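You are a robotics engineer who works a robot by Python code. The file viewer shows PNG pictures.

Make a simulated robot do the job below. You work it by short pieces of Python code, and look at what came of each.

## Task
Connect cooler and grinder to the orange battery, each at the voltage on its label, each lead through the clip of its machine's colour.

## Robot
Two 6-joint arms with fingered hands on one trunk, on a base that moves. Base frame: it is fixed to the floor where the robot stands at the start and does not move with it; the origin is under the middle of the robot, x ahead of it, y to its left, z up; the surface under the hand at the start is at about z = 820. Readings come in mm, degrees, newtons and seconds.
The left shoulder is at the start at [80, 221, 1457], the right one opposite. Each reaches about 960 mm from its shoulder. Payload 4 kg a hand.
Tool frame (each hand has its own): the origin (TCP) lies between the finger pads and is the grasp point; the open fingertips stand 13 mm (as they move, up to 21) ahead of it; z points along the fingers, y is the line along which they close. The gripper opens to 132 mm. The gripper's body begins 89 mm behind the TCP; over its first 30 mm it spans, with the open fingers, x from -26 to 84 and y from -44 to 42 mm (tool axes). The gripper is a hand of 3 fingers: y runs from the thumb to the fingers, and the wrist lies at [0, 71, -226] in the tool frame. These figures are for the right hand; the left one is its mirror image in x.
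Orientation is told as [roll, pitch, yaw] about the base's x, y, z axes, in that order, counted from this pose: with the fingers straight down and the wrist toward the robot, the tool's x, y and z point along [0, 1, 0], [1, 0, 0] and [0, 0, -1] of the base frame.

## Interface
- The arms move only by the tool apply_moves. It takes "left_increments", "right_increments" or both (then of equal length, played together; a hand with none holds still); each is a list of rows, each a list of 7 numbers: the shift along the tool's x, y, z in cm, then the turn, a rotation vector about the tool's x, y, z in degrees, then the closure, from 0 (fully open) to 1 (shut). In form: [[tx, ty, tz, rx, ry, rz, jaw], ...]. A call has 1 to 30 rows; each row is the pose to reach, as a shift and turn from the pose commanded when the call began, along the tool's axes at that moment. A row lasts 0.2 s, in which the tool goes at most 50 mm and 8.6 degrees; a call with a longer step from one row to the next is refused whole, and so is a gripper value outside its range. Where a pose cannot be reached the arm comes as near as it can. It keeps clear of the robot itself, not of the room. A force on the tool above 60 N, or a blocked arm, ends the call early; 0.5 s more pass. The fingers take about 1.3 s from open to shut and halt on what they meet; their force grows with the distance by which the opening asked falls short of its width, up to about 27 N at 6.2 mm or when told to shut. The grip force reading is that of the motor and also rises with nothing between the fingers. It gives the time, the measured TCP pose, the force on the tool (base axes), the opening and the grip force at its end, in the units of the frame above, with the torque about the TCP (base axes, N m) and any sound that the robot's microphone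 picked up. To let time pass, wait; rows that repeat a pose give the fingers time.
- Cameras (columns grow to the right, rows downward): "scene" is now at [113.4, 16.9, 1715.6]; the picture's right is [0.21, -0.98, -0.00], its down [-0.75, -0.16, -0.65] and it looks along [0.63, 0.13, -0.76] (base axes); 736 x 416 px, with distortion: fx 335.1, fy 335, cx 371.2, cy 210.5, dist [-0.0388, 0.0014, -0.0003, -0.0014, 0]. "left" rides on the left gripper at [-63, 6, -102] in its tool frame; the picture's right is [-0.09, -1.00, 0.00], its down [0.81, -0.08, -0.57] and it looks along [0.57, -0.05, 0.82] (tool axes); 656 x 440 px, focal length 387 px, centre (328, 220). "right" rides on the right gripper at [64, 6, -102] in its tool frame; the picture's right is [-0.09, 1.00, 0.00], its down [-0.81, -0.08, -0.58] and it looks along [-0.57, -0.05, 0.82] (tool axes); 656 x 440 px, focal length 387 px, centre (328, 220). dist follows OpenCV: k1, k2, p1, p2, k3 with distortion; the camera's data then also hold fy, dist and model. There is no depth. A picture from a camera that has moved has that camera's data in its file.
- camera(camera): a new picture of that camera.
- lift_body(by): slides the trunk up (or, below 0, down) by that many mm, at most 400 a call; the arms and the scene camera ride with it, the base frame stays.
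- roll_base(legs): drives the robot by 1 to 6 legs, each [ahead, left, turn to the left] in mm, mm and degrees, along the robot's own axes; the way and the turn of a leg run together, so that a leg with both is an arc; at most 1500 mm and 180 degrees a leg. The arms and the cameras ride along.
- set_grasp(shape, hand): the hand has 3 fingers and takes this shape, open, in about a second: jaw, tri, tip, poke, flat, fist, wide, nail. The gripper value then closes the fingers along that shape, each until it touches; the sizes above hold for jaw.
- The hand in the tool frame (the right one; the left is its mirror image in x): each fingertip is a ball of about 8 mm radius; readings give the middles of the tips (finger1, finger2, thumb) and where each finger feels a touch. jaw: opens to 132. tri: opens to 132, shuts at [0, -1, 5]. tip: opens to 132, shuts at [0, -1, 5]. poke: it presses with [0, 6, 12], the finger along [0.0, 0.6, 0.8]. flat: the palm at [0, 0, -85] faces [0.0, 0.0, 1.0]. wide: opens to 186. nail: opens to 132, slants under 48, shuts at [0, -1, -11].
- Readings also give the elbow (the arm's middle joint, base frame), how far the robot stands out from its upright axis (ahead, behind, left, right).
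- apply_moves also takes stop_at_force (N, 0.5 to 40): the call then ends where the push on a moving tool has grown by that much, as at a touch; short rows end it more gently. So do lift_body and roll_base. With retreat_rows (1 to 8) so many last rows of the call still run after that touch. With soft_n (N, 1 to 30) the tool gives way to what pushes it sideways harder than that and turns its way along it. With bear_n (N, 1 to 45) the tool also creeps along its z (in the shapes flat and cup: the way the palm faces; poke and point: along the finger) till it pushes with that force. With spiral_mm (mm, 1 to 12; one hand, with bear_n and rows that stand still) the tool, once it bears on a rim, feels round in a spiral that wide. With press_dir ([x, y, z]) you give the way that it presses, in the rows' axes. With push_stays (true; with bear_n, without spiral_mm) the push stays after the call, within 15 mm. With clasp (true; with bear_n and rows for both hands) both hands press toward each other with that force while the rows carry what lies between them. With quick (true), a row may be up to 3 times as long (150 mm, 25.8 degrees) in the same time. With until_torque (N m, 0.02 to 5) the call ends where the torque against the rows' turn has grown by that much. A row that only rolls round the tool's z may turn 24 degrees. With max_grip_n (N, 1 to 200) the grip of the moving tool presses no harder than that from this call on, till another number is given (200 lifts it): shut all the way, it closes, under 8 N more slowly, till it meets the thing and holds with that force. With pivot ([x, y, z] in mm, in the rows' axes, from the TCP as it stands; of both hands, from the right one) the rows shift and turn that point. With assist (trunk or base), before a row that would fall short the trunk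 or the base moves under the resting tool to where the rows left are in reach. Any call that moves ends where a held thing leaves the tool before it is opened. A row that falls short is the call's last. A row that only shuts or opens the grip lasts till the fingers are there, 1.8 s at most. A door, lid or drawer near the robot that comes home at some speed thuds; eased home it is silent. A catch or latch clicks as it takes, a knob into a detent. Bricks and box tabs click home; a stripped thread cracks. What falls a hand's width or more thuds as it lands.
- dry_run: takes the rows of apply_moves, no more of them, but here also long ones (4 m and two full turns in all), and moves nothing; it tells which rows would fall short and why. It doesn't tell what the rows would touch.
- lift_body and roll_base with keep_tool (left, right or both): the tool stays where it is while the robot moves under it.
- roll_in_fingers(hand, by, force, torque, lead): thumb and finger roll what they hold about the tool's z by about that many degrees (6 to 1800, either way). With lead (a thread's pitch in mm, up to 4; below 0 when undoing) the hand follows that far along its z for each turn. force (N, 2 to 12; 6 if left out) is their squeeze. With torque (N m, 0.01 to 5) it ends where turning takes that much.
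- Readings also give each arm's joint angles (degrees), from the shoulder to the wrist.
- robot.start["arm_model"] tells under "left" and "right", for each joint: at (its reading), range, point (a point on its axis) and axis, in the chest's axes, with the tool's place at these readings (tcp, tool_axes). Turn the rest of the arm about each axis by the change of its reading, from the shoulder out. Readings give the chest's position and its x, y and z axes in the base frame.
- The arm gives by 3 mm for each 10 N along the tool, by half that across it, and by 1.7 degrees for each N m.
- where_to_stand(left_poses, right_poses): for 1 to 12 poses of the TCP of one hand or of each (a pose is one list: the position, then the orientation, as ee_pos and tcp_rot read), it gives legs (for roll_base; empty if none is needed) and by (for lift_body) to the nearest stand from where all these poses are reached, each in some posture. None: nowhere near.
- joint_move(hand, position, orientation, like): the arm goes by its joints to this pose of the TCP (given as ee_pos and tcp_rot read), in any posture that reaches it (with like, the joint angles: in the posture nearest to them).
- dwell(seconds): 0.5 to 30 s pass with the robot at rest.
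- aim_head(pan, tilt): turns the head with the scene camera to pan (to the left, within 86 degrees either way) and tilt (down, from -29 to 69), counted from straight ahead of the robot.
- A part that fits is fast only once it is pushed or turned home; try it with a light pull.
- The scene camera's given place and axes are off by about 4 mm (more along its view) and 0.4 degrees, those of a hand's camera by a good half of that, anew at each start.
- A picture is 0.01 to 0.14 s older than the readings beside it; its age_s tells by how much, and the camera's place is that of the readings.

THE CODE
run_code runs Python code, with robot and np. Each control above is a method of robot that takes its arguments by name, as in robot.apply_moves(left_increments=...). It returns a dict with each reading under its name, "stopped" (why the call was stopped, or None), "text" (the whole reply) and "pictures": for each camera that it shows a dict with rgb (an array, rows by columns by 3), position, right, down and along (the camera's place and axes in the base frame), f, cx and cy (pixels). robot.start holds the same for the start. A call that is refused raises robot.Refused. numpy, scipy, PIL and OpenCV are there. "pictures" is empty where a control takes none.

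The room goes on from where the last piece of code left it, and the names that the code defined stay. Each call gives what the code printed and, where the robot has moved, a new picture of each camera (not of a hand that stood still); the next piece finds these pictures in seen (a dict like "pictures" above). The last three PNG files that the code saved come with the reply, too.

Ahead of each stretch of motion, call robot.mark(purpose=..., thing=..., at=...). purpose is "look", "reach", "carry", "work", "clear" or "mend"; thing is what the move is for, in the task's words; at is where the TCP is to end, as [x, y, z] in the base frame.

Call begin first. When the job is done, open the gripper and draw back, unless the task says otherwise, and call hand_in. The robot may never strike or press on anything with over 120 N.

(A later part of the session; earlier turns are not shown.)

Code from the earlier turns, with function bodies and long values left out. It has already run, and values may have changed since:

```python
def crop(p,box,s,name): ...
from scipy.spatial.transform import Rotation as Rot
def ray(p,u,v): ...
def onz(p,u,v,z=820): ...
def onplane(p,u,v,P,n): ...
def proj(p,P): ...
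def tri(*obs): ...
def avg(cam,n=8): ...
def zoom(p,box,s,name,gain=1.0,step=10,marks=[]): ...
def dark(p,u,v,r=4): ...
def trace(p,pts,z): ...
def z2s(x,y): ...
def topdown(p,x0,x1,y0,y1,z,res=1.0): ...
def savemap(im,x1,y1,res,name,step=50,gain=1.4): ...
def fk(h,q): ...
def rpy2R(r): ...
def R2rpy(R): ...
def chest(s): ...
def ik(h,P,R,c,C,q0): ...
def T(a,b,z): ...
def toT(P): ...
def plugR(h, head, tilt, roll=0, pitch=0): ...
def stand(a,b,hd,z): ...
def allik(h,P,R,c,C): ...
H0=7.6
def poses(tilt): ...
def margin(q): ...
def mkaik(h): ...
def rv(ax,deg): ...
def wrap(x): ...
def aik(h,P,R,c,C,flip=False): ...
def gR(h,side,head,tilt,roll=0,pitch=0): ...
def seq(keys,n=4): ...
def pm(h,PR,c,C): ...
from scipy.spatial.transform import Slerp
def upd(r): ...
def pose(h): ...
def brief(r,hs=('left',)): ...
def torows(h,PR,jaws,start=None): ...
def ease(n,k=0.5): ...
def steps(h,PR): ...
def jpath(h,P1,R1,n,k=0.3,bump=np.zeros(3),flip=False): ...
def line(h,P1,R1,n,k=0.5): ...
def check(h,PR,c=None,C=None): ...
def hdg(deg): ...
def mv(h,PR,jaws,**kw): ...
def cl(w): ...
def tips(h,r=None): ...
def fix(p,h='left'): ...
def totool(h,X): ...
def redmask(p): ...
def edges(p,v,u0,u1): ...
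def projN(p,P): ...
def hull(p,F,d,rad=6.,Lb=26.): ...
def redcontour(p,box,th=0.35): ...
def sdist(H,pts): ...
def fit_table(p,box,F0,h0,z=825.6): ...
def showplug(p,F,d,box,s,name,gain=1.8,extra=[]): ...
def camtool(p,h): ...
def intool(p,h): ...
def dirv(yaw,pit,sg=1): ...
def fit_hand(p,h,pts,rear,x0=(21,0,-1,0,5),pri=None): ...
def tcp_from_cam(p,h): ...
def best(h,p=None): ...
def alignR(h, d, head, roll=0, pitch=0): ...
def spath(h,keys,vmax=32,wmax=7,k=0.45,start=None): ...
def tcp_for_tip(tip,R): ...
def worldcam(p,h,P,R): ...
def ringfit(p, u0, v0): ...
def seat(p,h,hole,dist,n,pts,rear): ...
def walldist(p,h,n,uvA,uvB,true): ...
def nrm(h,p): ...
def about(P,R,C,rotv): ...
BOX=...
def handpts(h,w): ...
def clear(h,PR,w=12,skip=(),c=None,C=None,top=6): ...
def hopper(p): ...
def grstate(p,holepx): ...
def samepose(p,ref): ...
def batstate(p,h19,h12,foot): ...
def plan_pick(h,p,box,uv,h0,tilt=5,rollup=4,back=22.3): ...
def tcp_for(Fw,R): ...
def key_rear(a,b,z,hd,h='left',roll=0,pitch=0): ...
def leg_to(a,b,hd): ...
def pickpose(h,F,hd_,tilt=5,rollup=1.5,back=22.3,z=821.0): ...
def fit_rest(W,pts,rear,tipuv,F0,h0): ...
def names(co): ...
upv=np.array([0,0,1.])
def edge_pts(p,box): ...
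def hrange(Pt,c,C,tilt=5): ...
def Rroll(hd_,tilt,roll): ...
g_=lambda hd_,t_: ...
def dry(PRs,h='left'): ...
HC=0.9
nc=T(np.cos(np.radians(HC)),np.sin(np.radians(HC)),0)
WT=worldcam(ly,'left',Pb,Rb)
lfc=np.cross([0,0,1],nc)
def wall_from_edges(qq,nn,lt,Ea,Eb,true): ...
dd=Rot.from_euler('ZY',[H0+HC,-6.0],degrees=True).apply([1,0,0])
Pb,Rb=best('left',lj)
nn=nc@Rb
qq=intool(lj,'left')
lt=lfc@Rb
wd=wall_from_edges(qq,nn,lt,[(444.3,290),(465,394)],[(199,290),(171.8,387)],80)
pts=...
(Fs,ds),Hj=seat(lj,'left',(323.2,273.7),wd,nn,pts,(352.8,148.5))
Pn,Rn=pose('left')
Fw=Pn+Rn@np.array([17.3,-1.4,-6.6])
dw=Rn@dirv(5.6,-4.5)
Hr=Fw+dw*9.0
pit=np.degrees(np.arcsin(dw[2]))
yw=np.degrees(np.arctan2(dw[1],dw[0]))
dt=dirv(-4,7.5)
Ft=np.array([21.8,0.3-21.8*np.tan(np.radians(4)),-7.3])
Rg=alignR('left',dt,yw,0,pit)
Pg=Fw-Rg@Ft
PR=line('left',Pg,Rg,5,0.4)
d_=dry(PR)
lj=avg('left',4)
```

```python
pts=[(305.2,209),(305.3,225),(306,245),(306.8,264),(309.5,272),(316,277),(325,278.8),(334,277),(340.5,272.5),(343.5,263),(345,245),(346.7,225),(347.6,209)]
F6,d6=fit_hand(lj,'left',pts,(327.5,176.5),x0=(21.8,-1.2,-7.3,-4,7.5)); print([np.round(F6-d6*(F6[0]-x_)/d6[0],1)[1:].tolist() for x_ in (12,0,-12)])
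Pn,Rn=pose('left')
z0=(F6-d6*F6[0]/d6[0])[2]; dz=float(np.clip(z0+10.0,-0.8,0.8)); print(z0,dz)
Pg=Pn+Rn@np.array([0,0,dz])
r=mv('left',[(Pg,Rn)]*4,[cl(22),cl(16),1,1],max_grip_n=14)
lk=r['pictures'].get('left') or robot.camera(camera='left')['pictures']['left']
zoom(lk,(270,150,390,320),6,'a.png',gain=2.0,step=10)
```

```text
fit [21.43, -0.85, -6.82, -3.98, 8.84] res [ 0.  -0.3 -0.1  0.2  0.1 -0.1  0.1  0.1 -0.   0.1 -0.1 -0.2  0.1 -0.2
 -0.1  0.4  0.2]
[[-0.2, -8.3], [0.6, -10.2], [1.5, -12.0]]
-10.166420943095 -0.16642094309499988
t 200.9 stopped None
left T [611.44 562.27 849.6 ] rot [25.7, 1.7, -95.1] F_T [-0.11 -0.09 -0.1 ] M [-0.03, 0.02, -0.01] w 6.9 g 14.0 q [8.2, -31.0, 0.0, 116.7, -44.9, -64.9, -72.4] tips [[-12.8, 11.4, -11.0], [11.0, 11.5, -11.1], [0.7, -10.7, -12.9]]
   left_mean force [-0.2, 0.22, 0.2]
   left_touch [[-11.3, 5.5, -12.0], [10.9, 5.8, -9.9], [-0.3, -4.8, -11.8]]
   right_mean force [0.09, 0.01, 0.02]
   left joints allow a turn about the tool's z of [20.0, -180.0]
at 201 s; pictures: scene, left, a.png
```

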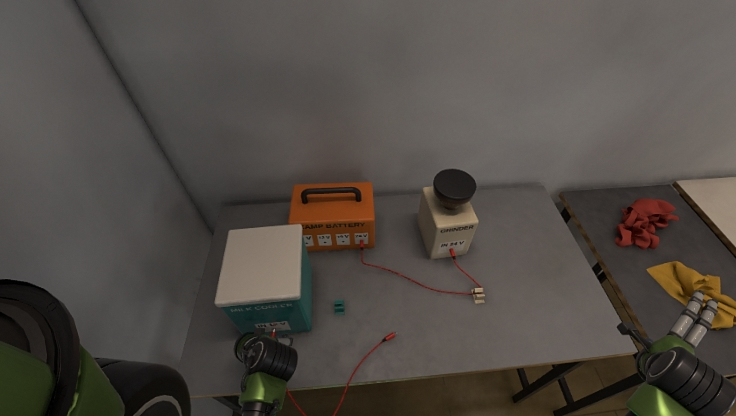

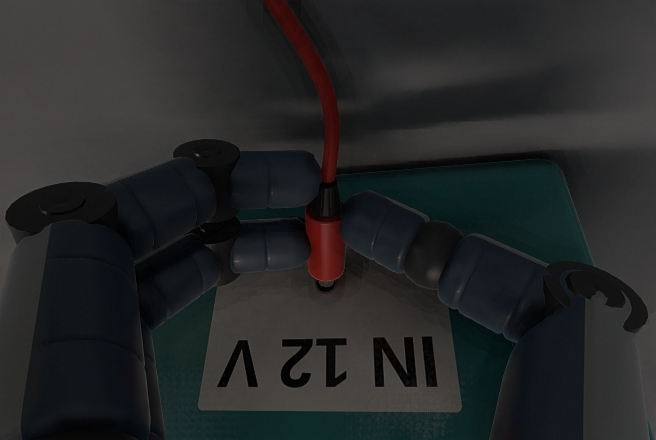

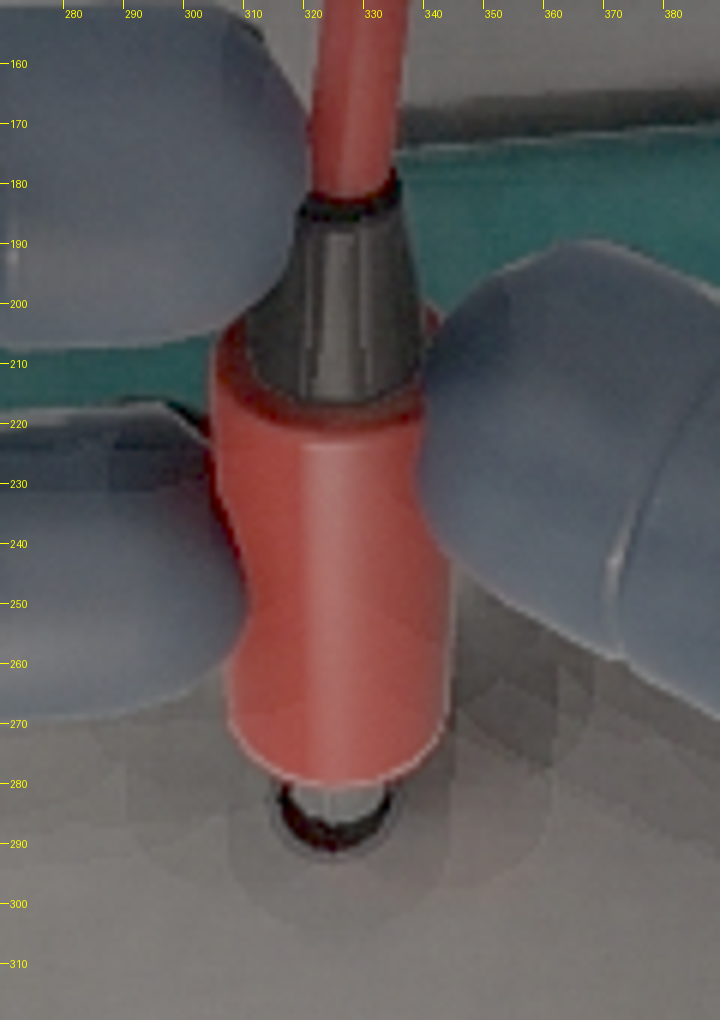

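```python
pts=[(304.8,211),(305.5,220),(307.2,262),(307.8,270),(311,275.5),(317,279),(325.5,280.3),(334,278.8),(341,274),(343.8,266),(345,250),(342,201.5)]
Fh,dh=fit_hand(lk,'left',pts,(327.3,179),x0=(21.5,-0.9,-7.2,-4,8.8))
Pn,Rn=pose('left'); Bt=Fh+dh*7.75; Bw=Pn+Rn@Bt+upv*0.5
Rin=alignR('left',dh,H0+HC,0,-0.5); print(R2rpy(Rin))
sl=Slerp([0,1],Rot.from_matrix([Rn,Rin])); PR=[]
for s in ease(6,0.4):
    R_=sl(min(s,1)).as_matrix(); PR.append((Bw-upv*0.5*(1-s)-R_@Bt,R_))
PR+=[(PR[-1][0]+nc*s,Rin) for s in (1.2,2.4)]
check('left',PR); clear('left',[(PR[-1][0]+nc*6.5,Rin)],w=7,top=2); d_=dry(PR); print(d_); assert d_.startswith('every')
robot.mark(purpose='work',thing='short lead plug into cooler socket',at=[float(x) for x in PR[-1][0]+nc*6])
r=mv('left',PR,1,stop_at_force=6)
lk=r['pictures'].get('left') or robot.camera(camera='left')['pictures']['left']
zoom(lk,(270,150,390,320),6,'a.png',gain=2.0,step=10); zoom(lk,(140,250,500,440),3.2,'b.png',gain=1.8,step=20)
```

```text
fit [22.2, -1.05, -6.77, -4.36, 9.01] res [-0.3  0.1  0.3  0.  -0.3 -0.   0.3  0.2 -0.1 -0.  -0.1  0.2 -0.3  0.1
  0.1  0.1]
[  8.48   0.64 -85.81]
steps [2.09 3.88] margins [31, 31, 31, 30, 26, 23, 23, 23] qend [  5.95 -19.11   0.   113.66 -41.36 -92.21 -81.77]
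clearance [((-0.3, 'fd', 0), 'cool'), ((39.2, 'fd', 0), 'table')]
every row is in reach
t 202.8 stopped None
left T [607.2  556.99 859.5 ] rot [8.5, 0.9, -85.9] F_T [-3.08  1.12 -1.  ] M [0.01, -0.03, 0.03] w 6.7 g 14.0 q [5.4, -20.0, 0.0, 114.8, -41.7, -92.6, -81.4] tips [[-12.8, 11.4, -11.0], [11.0, 11.5, -11.1], [0.7, -10.7, -12.9]]
   left_touch [[-11.3, 4.3, -11.8], [10.3, 5.5, -10.1], [0.7, -4.8, -12.1]]
   left joints allow a turn about the tool's z of [50.0, -40.0]
at 203 s; pictures: scene, left, a.png, b.png
```

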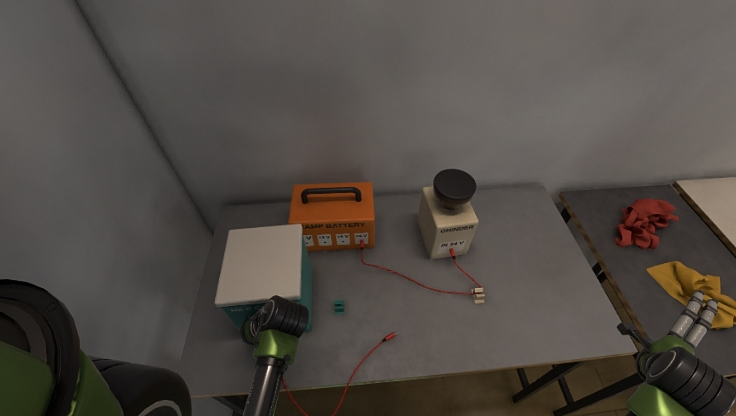

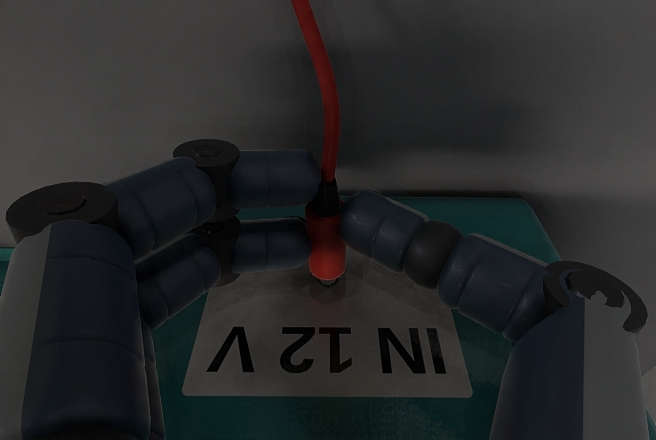

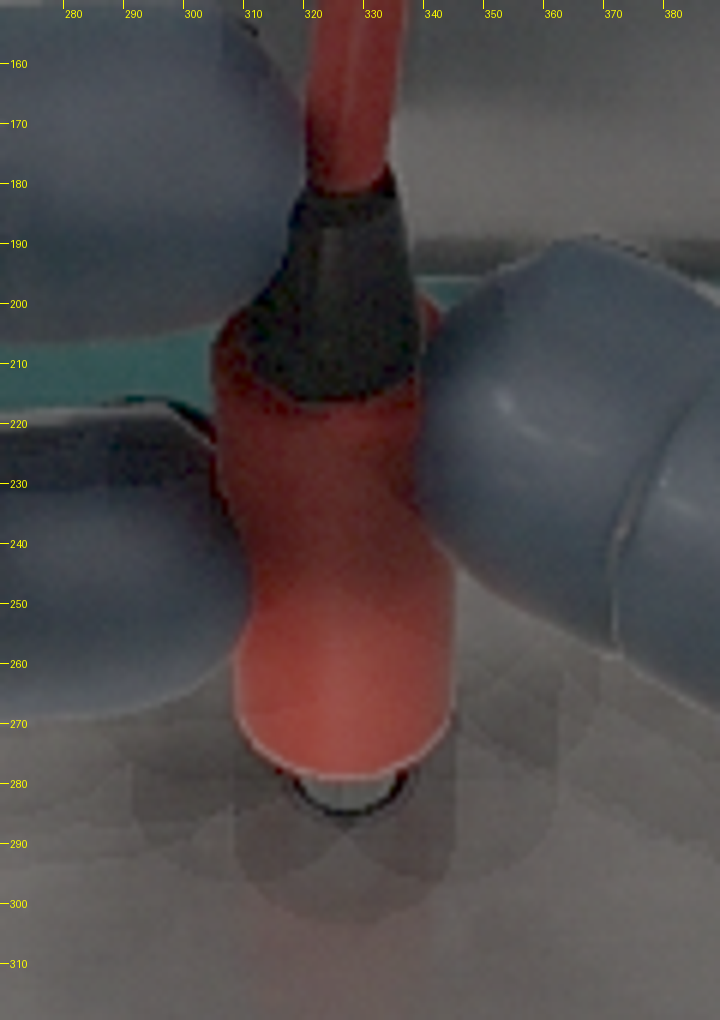

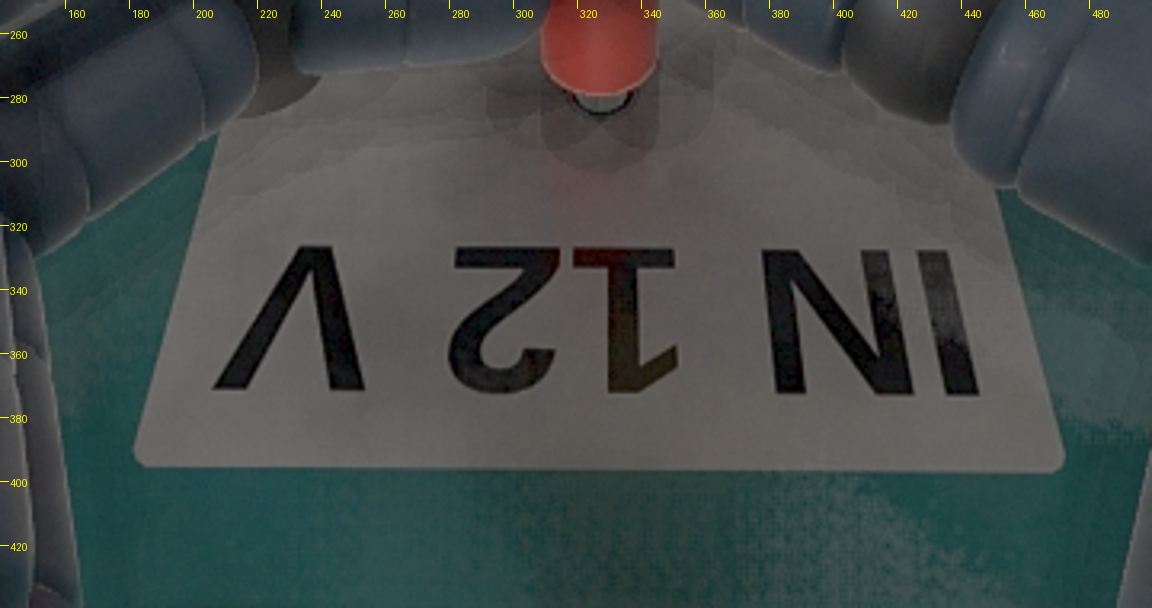

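```python
Pn,Rn=pose('left')
PR=[(Pn+nc*s+lfc*0.4,Rn) for s in (0.3,1.8,3.3,4.8,6.3,7.8,9.3,10.8,12)]
r=mv('left',PR,1,stop_at_force=12,max_grip_n=22)
lk=r['pictures'].get('left') or robot.camera(camera='left')['pictures']['left']
zoom(lk,(270,150,390,340),5.5,'a.png',gain=2.0,step=10)
```

```text
t 205.0 stopped None
left T [616.38 559.29 858.3 ] rot [8.5, 0.9, -85.9] F_T [-9.42 -1.06  0.4 ] M [0.0, -0.12, -0.01] w 6.9 g 22.0 q [6.1, -18.7, 0.0, 113.6, -41.6, -92.3, -82.1] tips [[-12.8, 11.4, -11.0], [11.0, 11.5, -11.1], [-0.3, -10.2, -14.1]]
   left_touch [[-11.4, 5.2, -11.5], [11.4, 5.9, -11.2], [0.2, -5.5, -12.7]]
   left joints allow a turn about the tool's z of [60.0, -40.0]
   heard snap
at 205 s; pictures: scene, left, a.png
```

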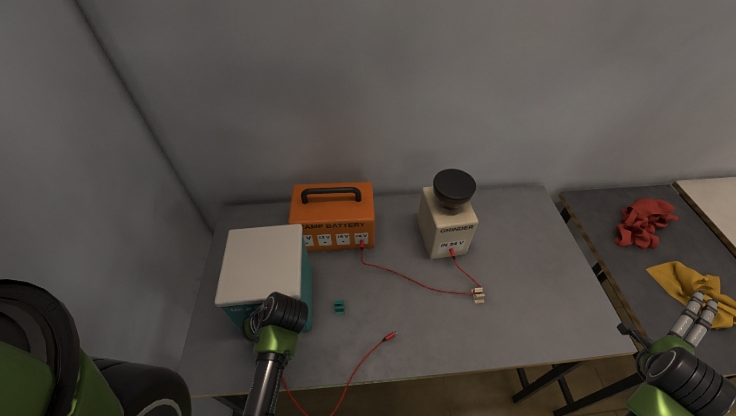

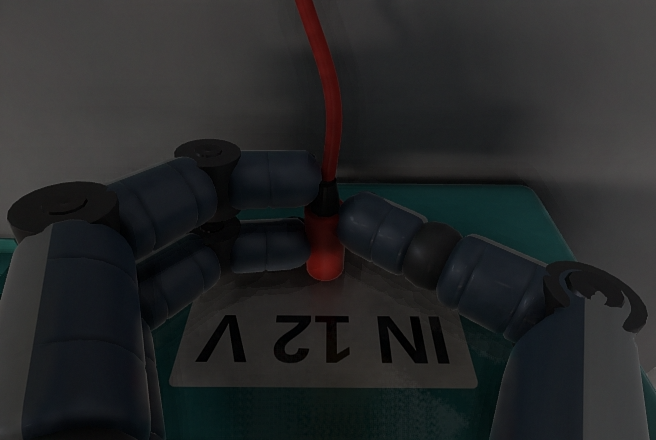

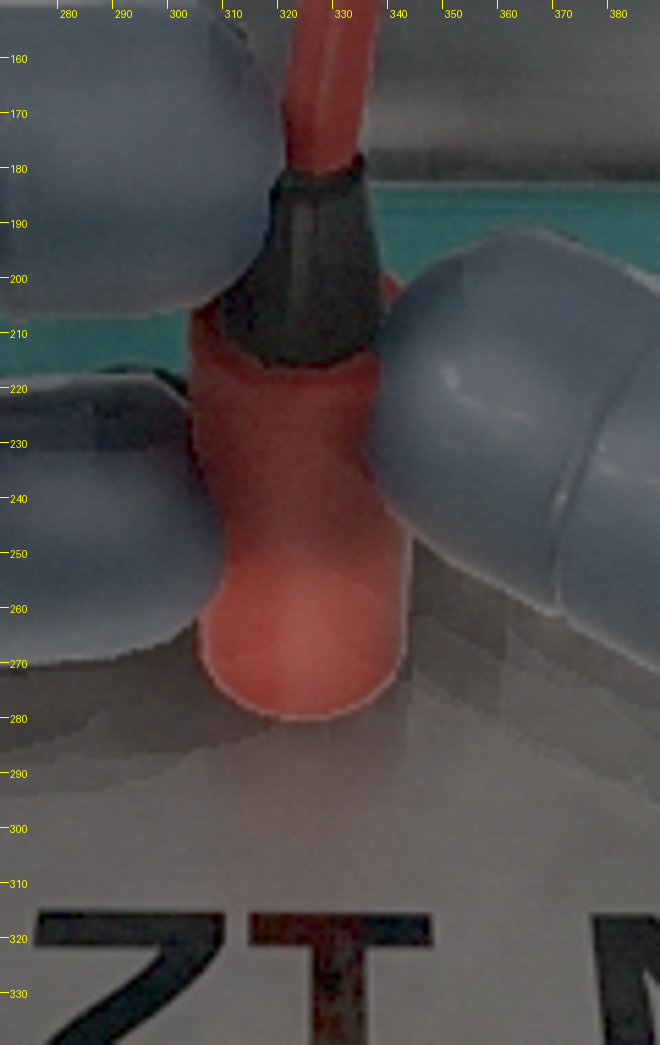

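```python
Pn,Rn=pose('left')
robot.mark(purpose='work',thing='light pull on the plug in the cooler',at=[float(x) for x in Pn-nc*2])
r=mv('left',[(Pn-nc*s,Rn) for s in (2.5,5,6.6,7.8,7.8)],1.0)
lk=robot.camera(camera='left')['pictures']['left']
zoom(lk,(270,150,390,340),5.5,'a.png',gain=2.0,step=10)
sc=avg('scene',10); zoom(sc,(300,290,420,416),8,'b.png',gain=1.4,step=10)
```

```text
t 206.0 stopped None
left T [615.2  558.74 859.  ] rot [8.7, 0.8, -85.9] F_T [3.26 0.98 1.  ] M [0.01, 0.02, 0.03] w 6.8 g 21.9 q [5.9, -19.2, 0.0, 114.1, -41.6, -92.1, -81.8] tips [[-12.8, 11.4, -11.0], [11.0, 11.5, -11.1], [-0.3, -10.2, -14.1]]
   left_touch [[-11.1, 5.1, -12.0], [10.7, 5.6, -10.9], [1.1, -4.9, -12.2]]
   left joints allow a turn about the tool's z of [50.0, -40.0]
at 206 s; pictures: scene, a.png, b.png
```

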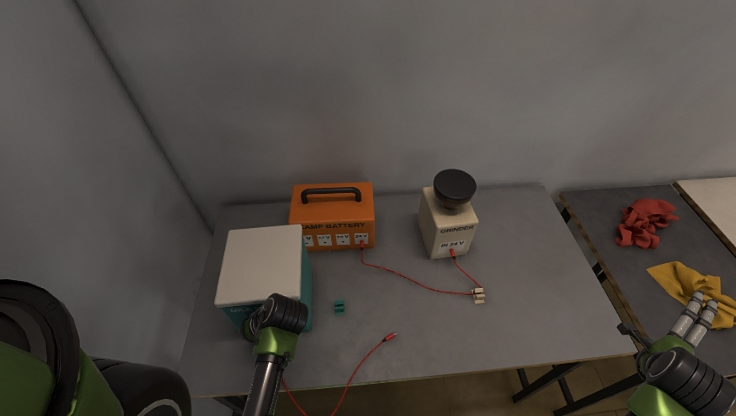

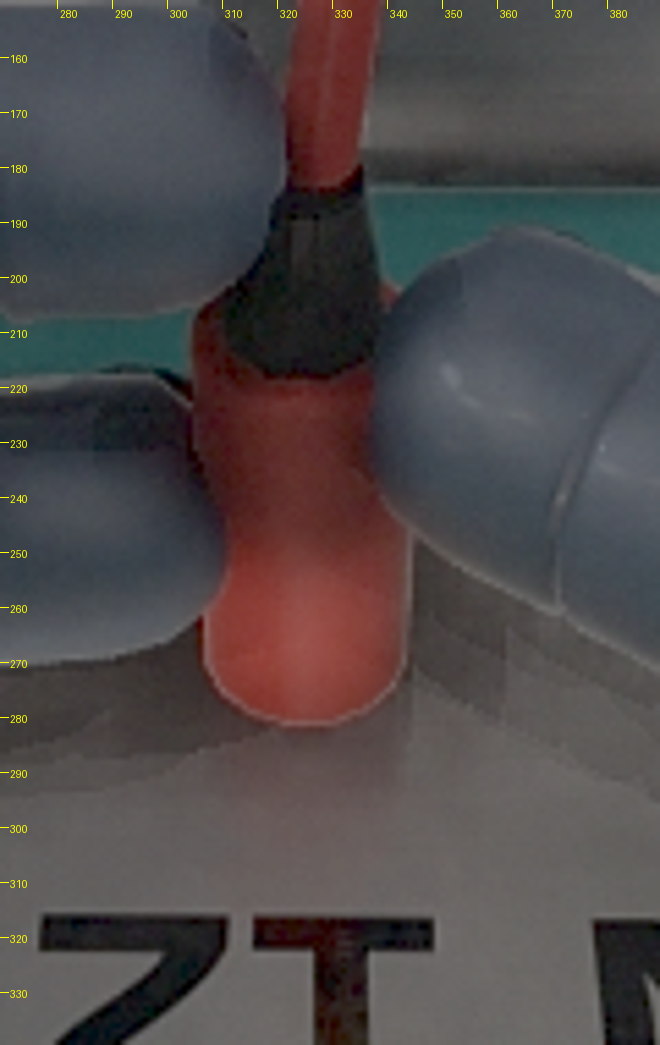

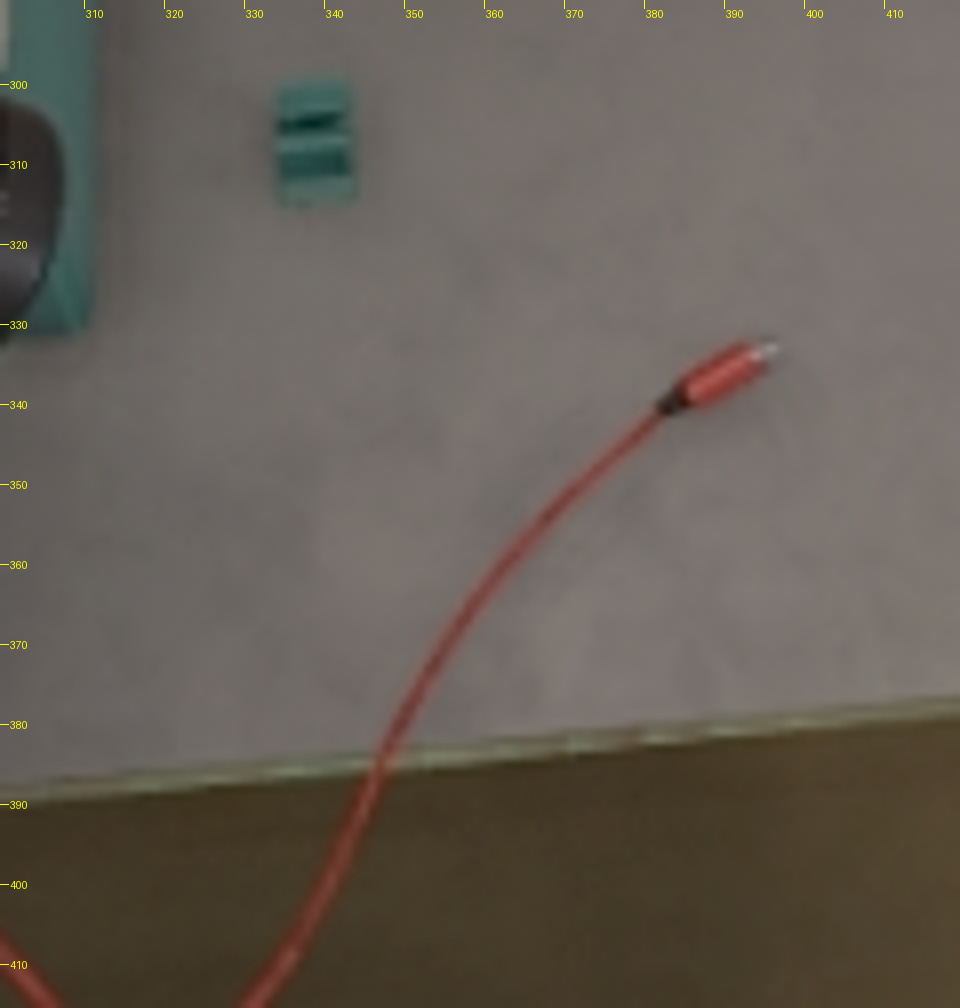

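```python
fb=onz(sc,393.3,334,825.6); rb=onz(sc,382.3,340.5,825.6); hB=np.degrees(np.arctan2(*(fb-rb)[[1,0]])); print(toT(fb),toT(rb),hB-H0)
for nm,uv,z_ in [('plateNR',(445.8,158.3),822),('plateNL',(497.5,140),822),('nearlipR',(463.7,202),842),('nearlipL',(512.5,186),842),('nearlipR2',(463.3,197),841),('nearlipL2',(511,181.7),841),('farlipR',(472.5,229.3),841),('farlipL',(518.3,216),841),('throatR',(467,208.5),835),('throatL',(511.5,195.5),835),('wallR',(453.5,169.7),822),('wallL',(496.5,155.5),822)]:
    print(nm,toT(onz(WT,*uv,z_)))
FB=fb+T(2.5,4,0)
Pg,Ra=pickpose('left',FB,hB-1.5,tilt=4,rollup=2.5,z=818.5); print(toT(Pg),R2rpy(Ra))
Pn,Rn=pose('left')
k1=(Pn+np.array([0,0,30])-nc*9,Rn)
ks=[k1,(T(580,520,905),g_(-12,8)),(T(578,400,895),g_(-42,6)),(Pg+[0,0,38],Ra)]
path=spath('left',ks,vmax=34,wmax=7,k=0.5); check('left',path); clear('left',path,w=26); print(dry(path))
```

```text
[608.44 245.7  825.6 ] [594.   276.79 825.6 ] -65.08007982558686
plateNR [679.18 378.98 822.  ]
plateNL [679.14 405.88 822.  ]
nearlipR [695.04 380.44 842.  ]
nearlipL [694.57 404.99 842.  ]
nearlipR2 [692.44 381.01 841.  ]
nearlipL2 [692.34 404.87 841.  ]
farlipR [718.72 380.67 841.  ]
farlipL [718.72 405.3  841.  ]
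throatR [707.52 381.34 835.  ]
throatL [708.04 405.01 835.  ]
wallR [688.48 381.02 822.  ]
wallL [688.81 403.91 822.  ]
[601.99 269.76 818.5 ] [   4.     -2.49 -152.15]
steps [28.38  6.54] margins [21, 19, 18, 17, 18, 19, 19, 20, 22, 24, 26, 29, 31, 33] qend [ -34.05   -4.98    0.    101.97  -34.4   -81.69 -106.61]
clearance [((4.9, 'fd', 0), 'cool'), ((39.5, 'fd', 13), 'table'), ((77.0, 'tm', 11), 'clipT'), ((218.1, 'tm', 13), 'bat'), ((241.6, 'tm', 13), 'gr'), ((261.9, 'fd', 13), 'clipC')]
every row is in reach
at 206 s; pictures: scene
```

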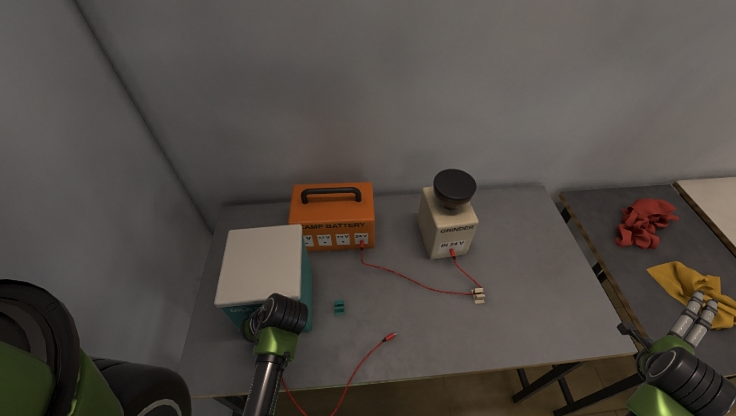

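```python
BOX['clipT']=[(687,716),(380,406),(820,847)]
Pn,Rn=pose('left')
robot.mark(purpose='clear',thing='short lead plug in the cooler',at=[float(x) for x in k1[0]])
r=mv('left',[(Pn+nc*1.6,Rn)]*2,[1.0,cl(26)])
assert r['left_width']>20 and np.linalg.norm(r['left_ft_force'])<3
Pn,Rn=pose('left')
ks[0]=(Pn+np.array([0,0,30])-nc*9,Rn)
path=spath('left',ks,vmax=34,wmax=7,k=0.5); check('left',path)
robot.mark(purpose='reach',thing='free plug of the short lead',at=[float(x) for x in Pg])
r=mv('left',path,[cl(26)]*6+[cl(22)]*(len(path)-6))
lz=avg('left',8); zoom(lz,(260,80,400,240),6,'b.png',1.6,step=10)
sc=avg('scene',8); zoom(sc,(220,280,420,416),5.5,'a.png',gain=1.4,step=10)
```

```text
t 207.2 stopped None
left T [614.38 559.36 859.3 ] rot [8.6, 0.8, -85.9] F_T [-0.01 -0.1   0.3 ] M [-0.01, -0.03, 0.02] w 26.9 g 0.2 q [6.0, -19.1, 0.0, 114.1, -41.6, -92.2, -82.0] tips [[-11.9, 20.8, -10.1], [11.8, 22.6, -9.6], [0.2, -22.4, -12.2]]
   left joints allow a turn about the tool's z of [50.0, -40.0]
steps [28.38  6.54] margins [21, 19, 18, 17, 18, 19, 20, 21, 22, 24, 27, 29, 32, 34] qend [ -33.98   -4.75    0.    101.51  -34.37  -81.47 -106.55]
t 210.5 stopped None
left T [601.22 267.23 857.6 ] rot [3.8, -2.4, -152.0] F_T [-0.75  0.4   1.1 ] M [-0.03, 0.02, 0.02] w 22.0 g 0.0 q [-34.8, -4.9, 0.0, 102.3, -34.7, -82.5, -106.2] tips [[-11.5, 18.9, -11.6], [12.1, 19.7, -11.6], [0.4, -20.8, -12.2]]
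   left joints allow a turn about the tool's z of [50.0, -50.0]
at 211 s; pictures: scene, left, b.png, a.png
```

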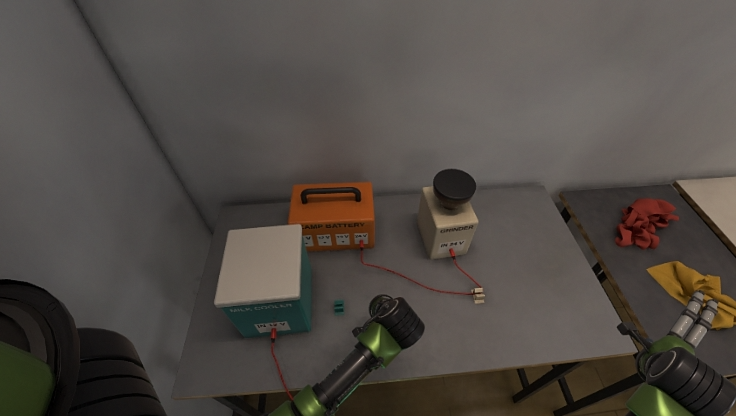

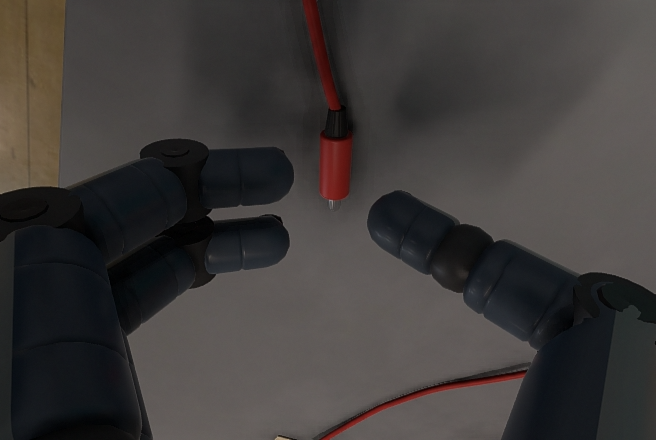

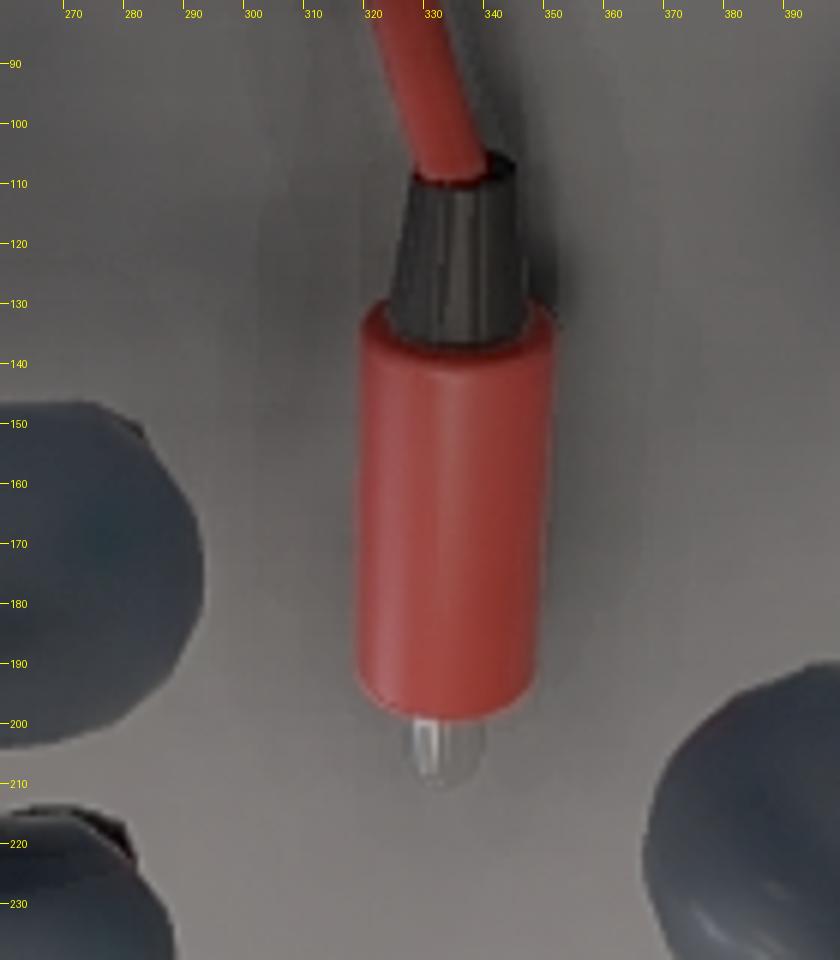

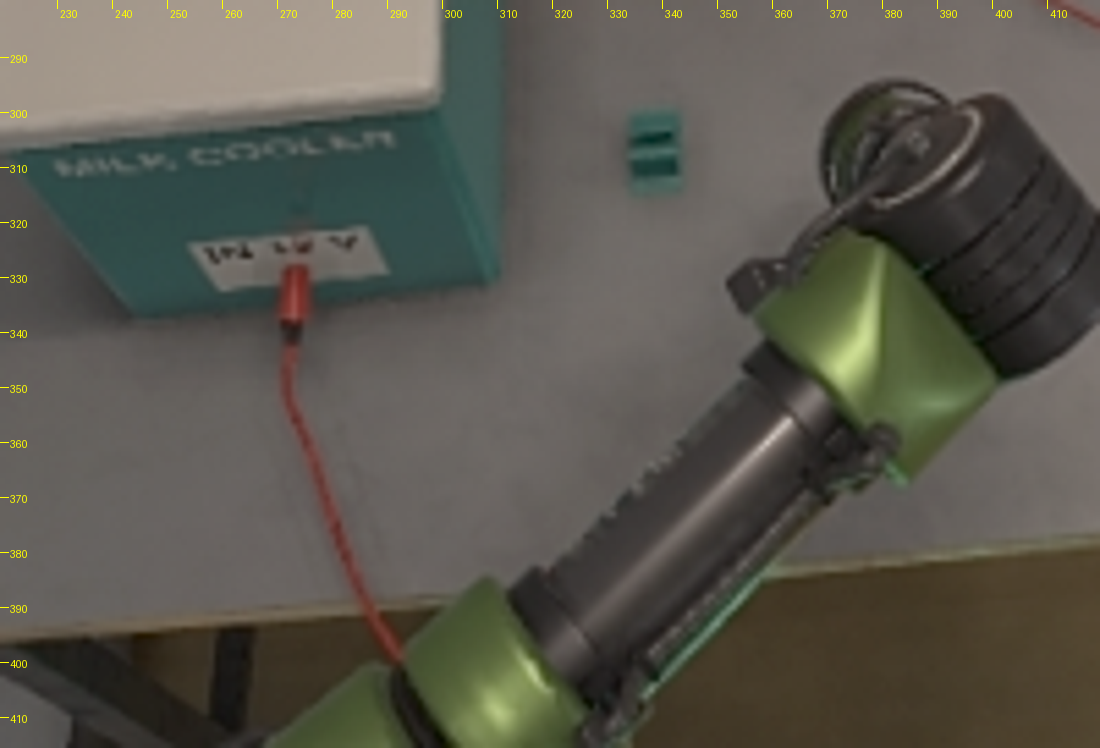

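```python
Pb,Rb=best('left',lz); W=worldcam(lz,'left',Pb,Rb); Pn,Rn=pose('left'); off=Pn-Pb; print(toT(Pb),off)
pts=[(319.5,135),(319.3,155),(319,175),(318.8,190),(321.5,195.5),(327,198.7),(334,199.5),(341,198.8),(346.5,195.5),(348.8,190),(349.7,175),(350.8,155),(351.8,136)]
FB,dB=fit_rest(W,pts,(336.8,106.5),(332.8,210.5),FB,hB); hB=np.degrees(np.arctan2(dB[1],dB[0]))
F7,h7,e=fit_table(W,(312,124,358,203),FB,hB); print(toT(F7),h7-H0,e)
```

```text
[600.8  267.26 858.28] [ 0.43  0.03 -0.68]
front [609.82 249.89 825.82] heading -65.63053340433456 pin-down 2.154264156988527 [ 0.2  0.2 -0.  -0.2 -0.2 -0.2  0.2 -0.2 -0.1 -0.2 -0.1  0.1  0.4 -0.1
  0.1  0.1  0.5  0. ]
[610.09 249.24 825.6 ] -65.92742730758802 0.5798847540359313
at 211 s; pictures: none, as the robot has not moved
```

```python
_,Ra=pickpose('left',FB,hB-1.0,tilt=3.5,rollup=1.5)
Pg=FB-dB*21.7-Ra@np.array([0,0.1,-8.5])+off; print(toT(Pg),R2rpy(Ra))
Pa=Pg.copy(); Pa[2]=826; Pe=Pg.copy(); Pe[2]=814
PR=line('left',Pa,Ra,3,0)+[(Pa+(Pe-Pa)*s,Ra) for s in np.linspace(0,1,5)[1:]]
r=mv('left',PR,cl(22),stop_at_force=4)
ly=avg('left',8); zoom(ly,(260,150,400,300),6,'b.png',2.0,step=10)
```

```text
[601.36 269.09 817.48] [   3.5    -1.5  -152.12]
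t 213.1 stopped stopped in row 7 (left hand): the force on the tool changed by as much as was asked; the commanded pose now lies on the row's line, as far along as the tool got
left T [601.79 271.49 819.2 ] rot [3.5, -1.8, -152.1] F_T [-0.32  0.65  1.9 ] M [0.0, -0.04, 0.01] w 22.9 g 0.0 q [-34.9, -4.9, 0.0, 95.9, -36.1, -77.3, -102.5] tips [[-11.5, 18.9, -11.6], [12.1, 19.7, -11.6], [0.4, -20.8, -12.2]]
   left_touch [None, None, [-5.1, -18.9, -1.9]]
   left joints allow a turn about the tool's z of [50.0, -60.0]
   stopped in row 7 (left hand) the force on the tool changed by as much as was asked; the commanded pose now lies on the row's line, as far along as the tool got
at 213 s; pictures: scene, left, b.png
```

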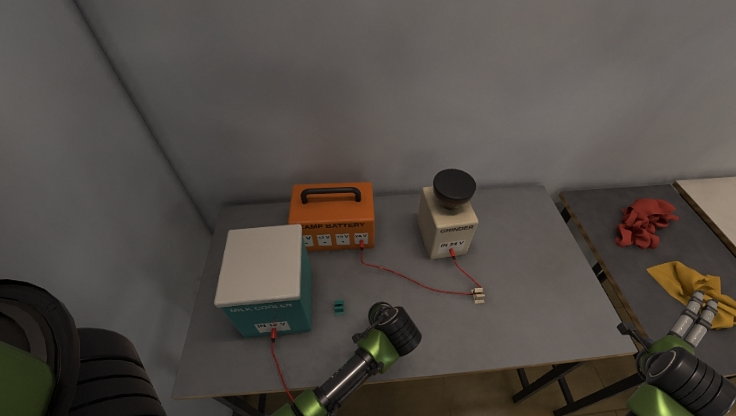

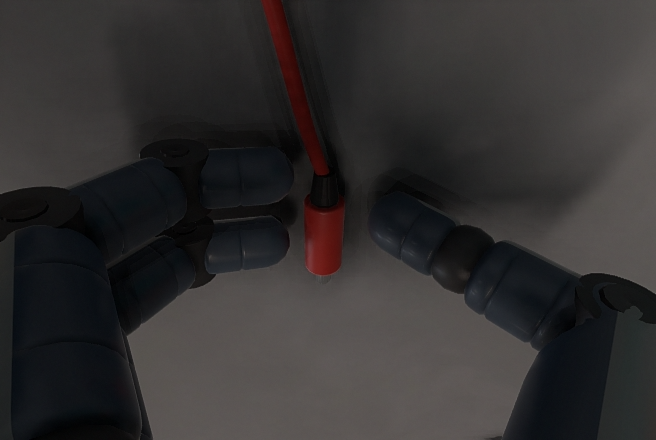

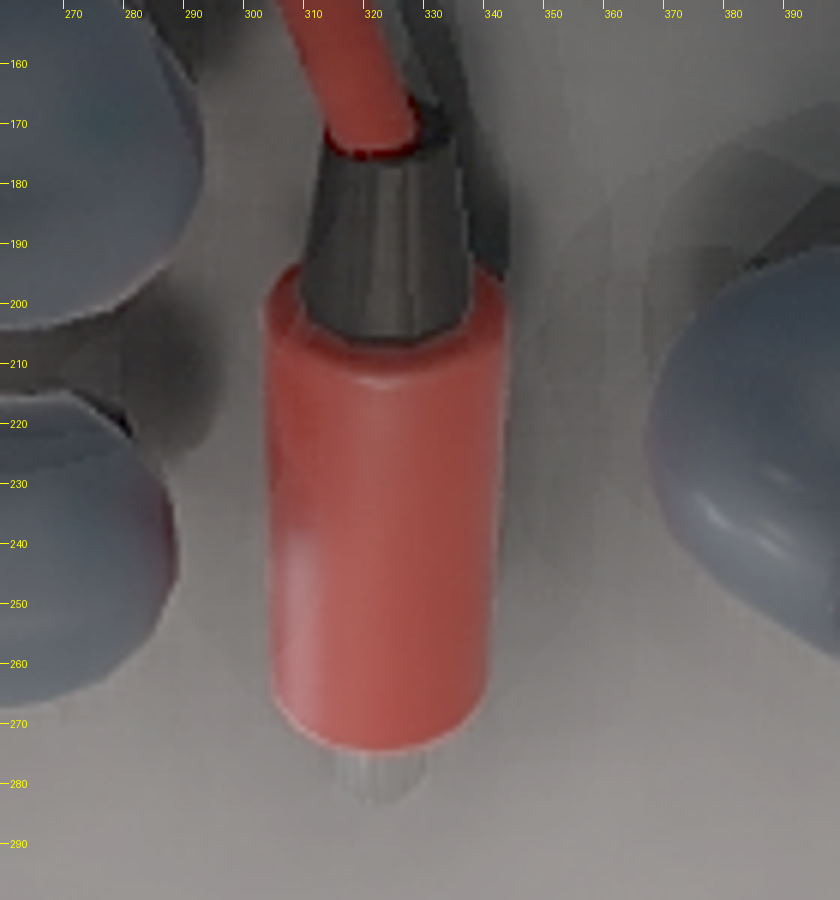

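```python
pts=[(303.5,202),(303.8,220),(304.3,240),(305,262),(308,269.5),(314,273.3),(323,274.9),(332,273.5),(338.5,269),(341,260),(342.3,240),(343.5,220),(344.3,202)]
F6,d6=fit_hand(ly,'left',pts,(324,171),x0=(22,0,-5,-4,6)); print([np.round(F6-d6*(F6[0]-x_)/d6[0],1)[1:].tolist() for x_ in (12,0,-12)])
Pn,Rn=pose('left'); nail=np.array([-5.1,-18.9,-1.9]); piv=Pn+Rn@nail
Rl=Rn@Rot.from_euler('x',0.9,degrees=True).as_matrix()
y0=(F6-d6*F6[0]/d6[0])[1]
Pl=piv-Rl@nail+Rn[:,1]*float(np.clip(y0-0.3,-1.3,1.3))+hdg(hB)*float(np.clip(F6[0]-21.7,-1,1)); print(toT(Pl-Pn))
rows=torows('left',[(Pl,Rl)]*7,[cl(22),cl(22),cl(16),1,1,1,1])
r=upd(robot.apply_moves(left_increments=rows,bear_n=4,max_grip_n=10)); brief(r)
ly=r['pictures'].get('left') or robot.camera(camera='left')['pictures']['left']
zoom(ly,(260,150,400,300),6,'b.png',2.0,step=10)
```

```text
fit [22.48, -0.25, -4.43, -4.16, 5.73] res [ 0.2  0.1 -0.   0.  -0.2  0.   0.3 -0.1 -0.2  0.2  0.   0.  -0.1  0.2
  0.  -0.1  0.2]
[[0.5, -5.5], [1.4, -6.7], [2.3, -7.9]]
[-0.66 -1.1  -0.26]
t 215.3 stopped None
left T [602.59 269.17 817.5 ] rot [3.9, -0.8, -152.1] F_T [-0.57  0.28  1.8 ] M [-0.02, 0.01, -0.01] w 8.4 g 10.0 q [-35.7, -5.2, 0.0, 95.6, -37.3, -76.8, -101.0] tips [[-12.4, 10.4, -11.9], [11.7, 11.1, -12.6], [0.2, -11.0, -13.9]]
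   left_mean force [0.1, 0.51, 2.29]
   left_touch [[-11.3, 4.4, -10.3], [11.5, 5.9, -10.0], [-0.1, -4.2, -10.6]]
   right_mean force [-0.08, 0.11, 0.02]
   left joints allow a turn about the tool's z of [50.0, -60.0]
at 215 s; pictures: scene, left, b.png
```

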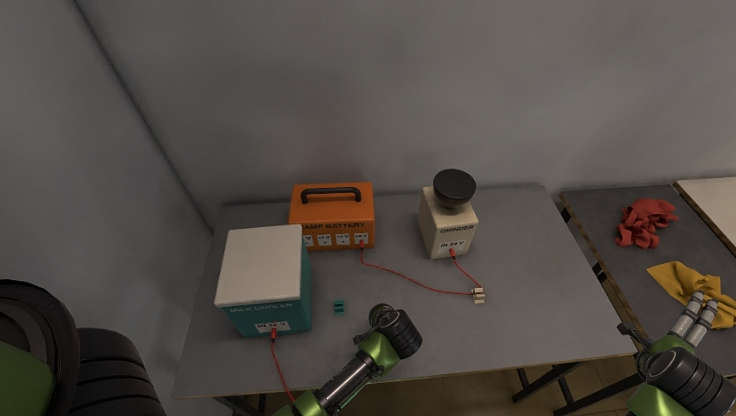

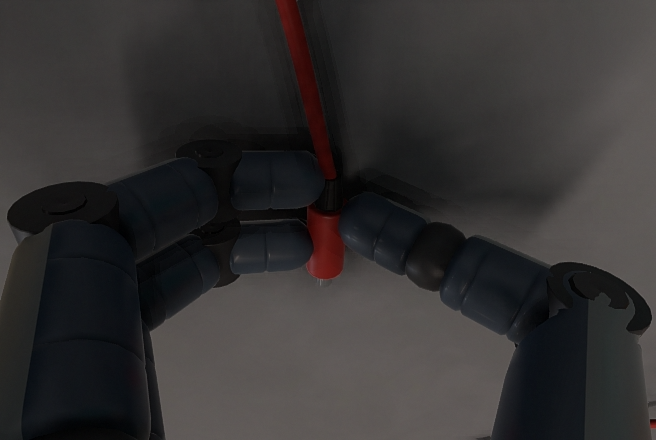

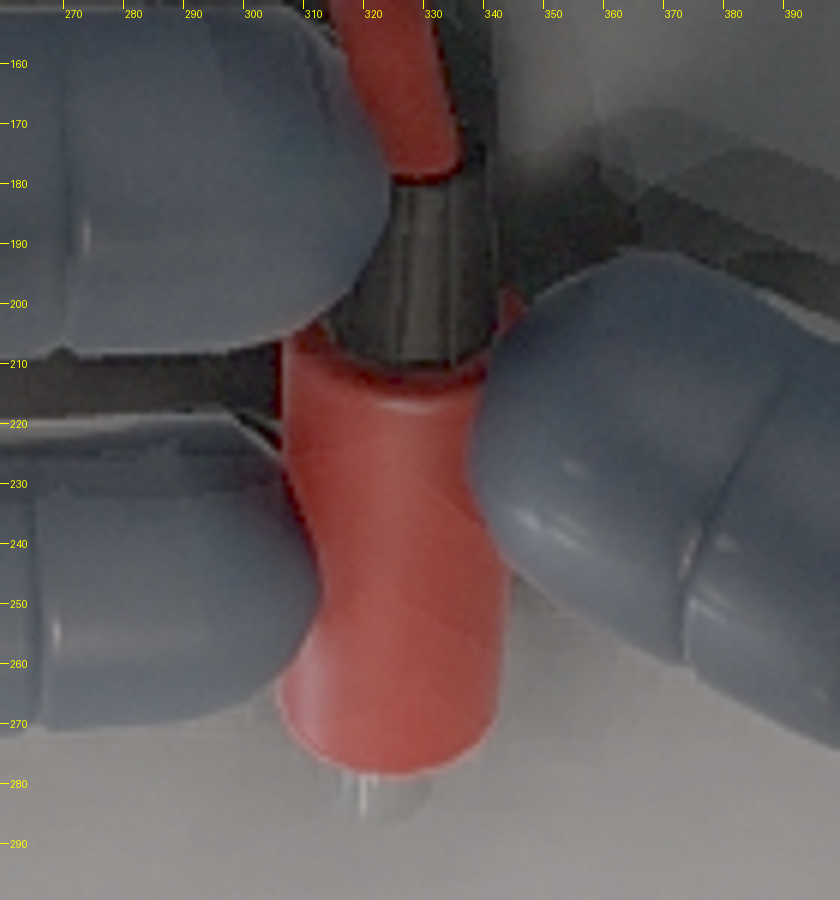

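```python
pts=[(306.6,208),(306.6,220),(305.8,263),(307.5,271),(313,276),(324,278.7),(334,277),(340.5,272.3),(343,263),(344.3,248),(345.8,201)]
Fh,dh=fit_hand(ly,'left',pts,(332,175),x0=(22,0,-5.5,-2,5.7)); Fh=Fh+np.array([0,0,0.9])
Pn,Rn=pose('left')
first=[(Pn+T(0,0,4),Rn),(Pn+T(1,1,12),Rn)]
hov=key_rear(701.5,366.5,859,-91,pitch=-1); print(toT(hov[0]),R2rpy(hov[1]))
ks=[(Pn+T(8,5,32),Rn),(T(668,335,878),Rroll(-40,5,12)),(T(735,398,880),Rroll(-12,5,24)),(T(778,408,874),Rroll(-12,5,24)),(T(762,378,868),Rroll(-45,3,14)),(T(728,357,860),Rroll(-76,3,4)),hov]
p1=first+spath('left',ks,vmax=27,wmax=7.3,k=0.25,start=first[-1]); print(len(p1)); check('left',p1); clear('left',p1[3:],w=8)
print(dry(p1[:30]))
for P_,R_ in p1[8::2]: print(toT(P_).round(),toT(P_+R_@(Fh-dh*36.5)).round(),end=' '); clear('left',[(P_,R_)],w=8,top=2)
```

```text
fit [22.14, -0.56, -6.45, -2.14, 6.6] res [-0.5 -0.2  0.  -0.2 -0.   0.4  0.1 -0.3 -0.3  0.1  0.  -1.2 -0.1  0.3
 -0.3]
[701.5  351.5  850.68] [   5.59    0.21 -175.53]
28
steps [31.16  8.93] margins [38, 37, 35, 34, 33, 30, 27, 22, 17, 13, 9, 6, 6, 8, 11, 15, 19, 25, 31, 36, 41, 44, 47, 47, 41, 35, 28, 21] qend [ -10.02   -4.94    0.    100.27  -13.36  -57.02 -150.51]
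clearance [((11.9, 'cam', 24), 'cool'), ((12.0, 'fd', 24), 'clipT'), ((32.4, 'fd', 24), 'table'), ((89.7, 'tm', 16), 'bat'), ((145.7, 'wrist', 11), 'gr'), ((164.1, 'wrist', 11), 'hop')]
every row is in reach
[673. 340. 878.] [660. 347. 886.] clearance [((48.8, 'td', 0), 'clipT'), ((57.2, 'fd', 0), 'table')]
[700. 371. 880.] [685. 373. 887.] clearance [((33.8, 'fd', 0), 'clipT'), ((45.3, 'tm', 0), 'cool')]
[734. 398. 880.] [719. 397. 887.] clearance [((22.4, 'tm', 0), 'cool'), ((28.6, 'fd', 0), 'clipT')]
[778. 408. 873.] [762. 407. 881.] clearance [((12.0, 'tm', 0), 'cool'), ((42.0, 'fd', 0), 'clipT')]
[773. 397. 871.] [758. 400. 879.] clearance [((20.7, 'tm', 0), 'cool'), ((34.7, 'fd', 0), 'clipT')]
[764. 381. 869.] [751. 389. 877.] clearance [((29.4, 'fd', 0), 'clipT'), ((37.5, 'tm', 0), 'cool')]
[754. 371. 866.] [744. 381. 875.] clearance [((25.2, 'fd', 0), 'clipT'), ((26.1, 'cam', 0), 'cool')]
[740. 362. 863.] [733. 375. 872.] clearance [((20.1, 'cam', 0), 'cool'), ((20.5, 'fd', 0), 'clipT')]
[725. 356. 859.] [721. 370. 868.] clearance [((16.1, 'cam', 0), 'cool'), ((18.0, 'fd', 0), 'clipT')]
[709. 353. 854.] [708. 367. 862.] clearance [((12.8, 'cam', 0), 'cool'), ((14.2, 'fd', 0), 'clipT')]
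at 215 s; pictures: scene
```

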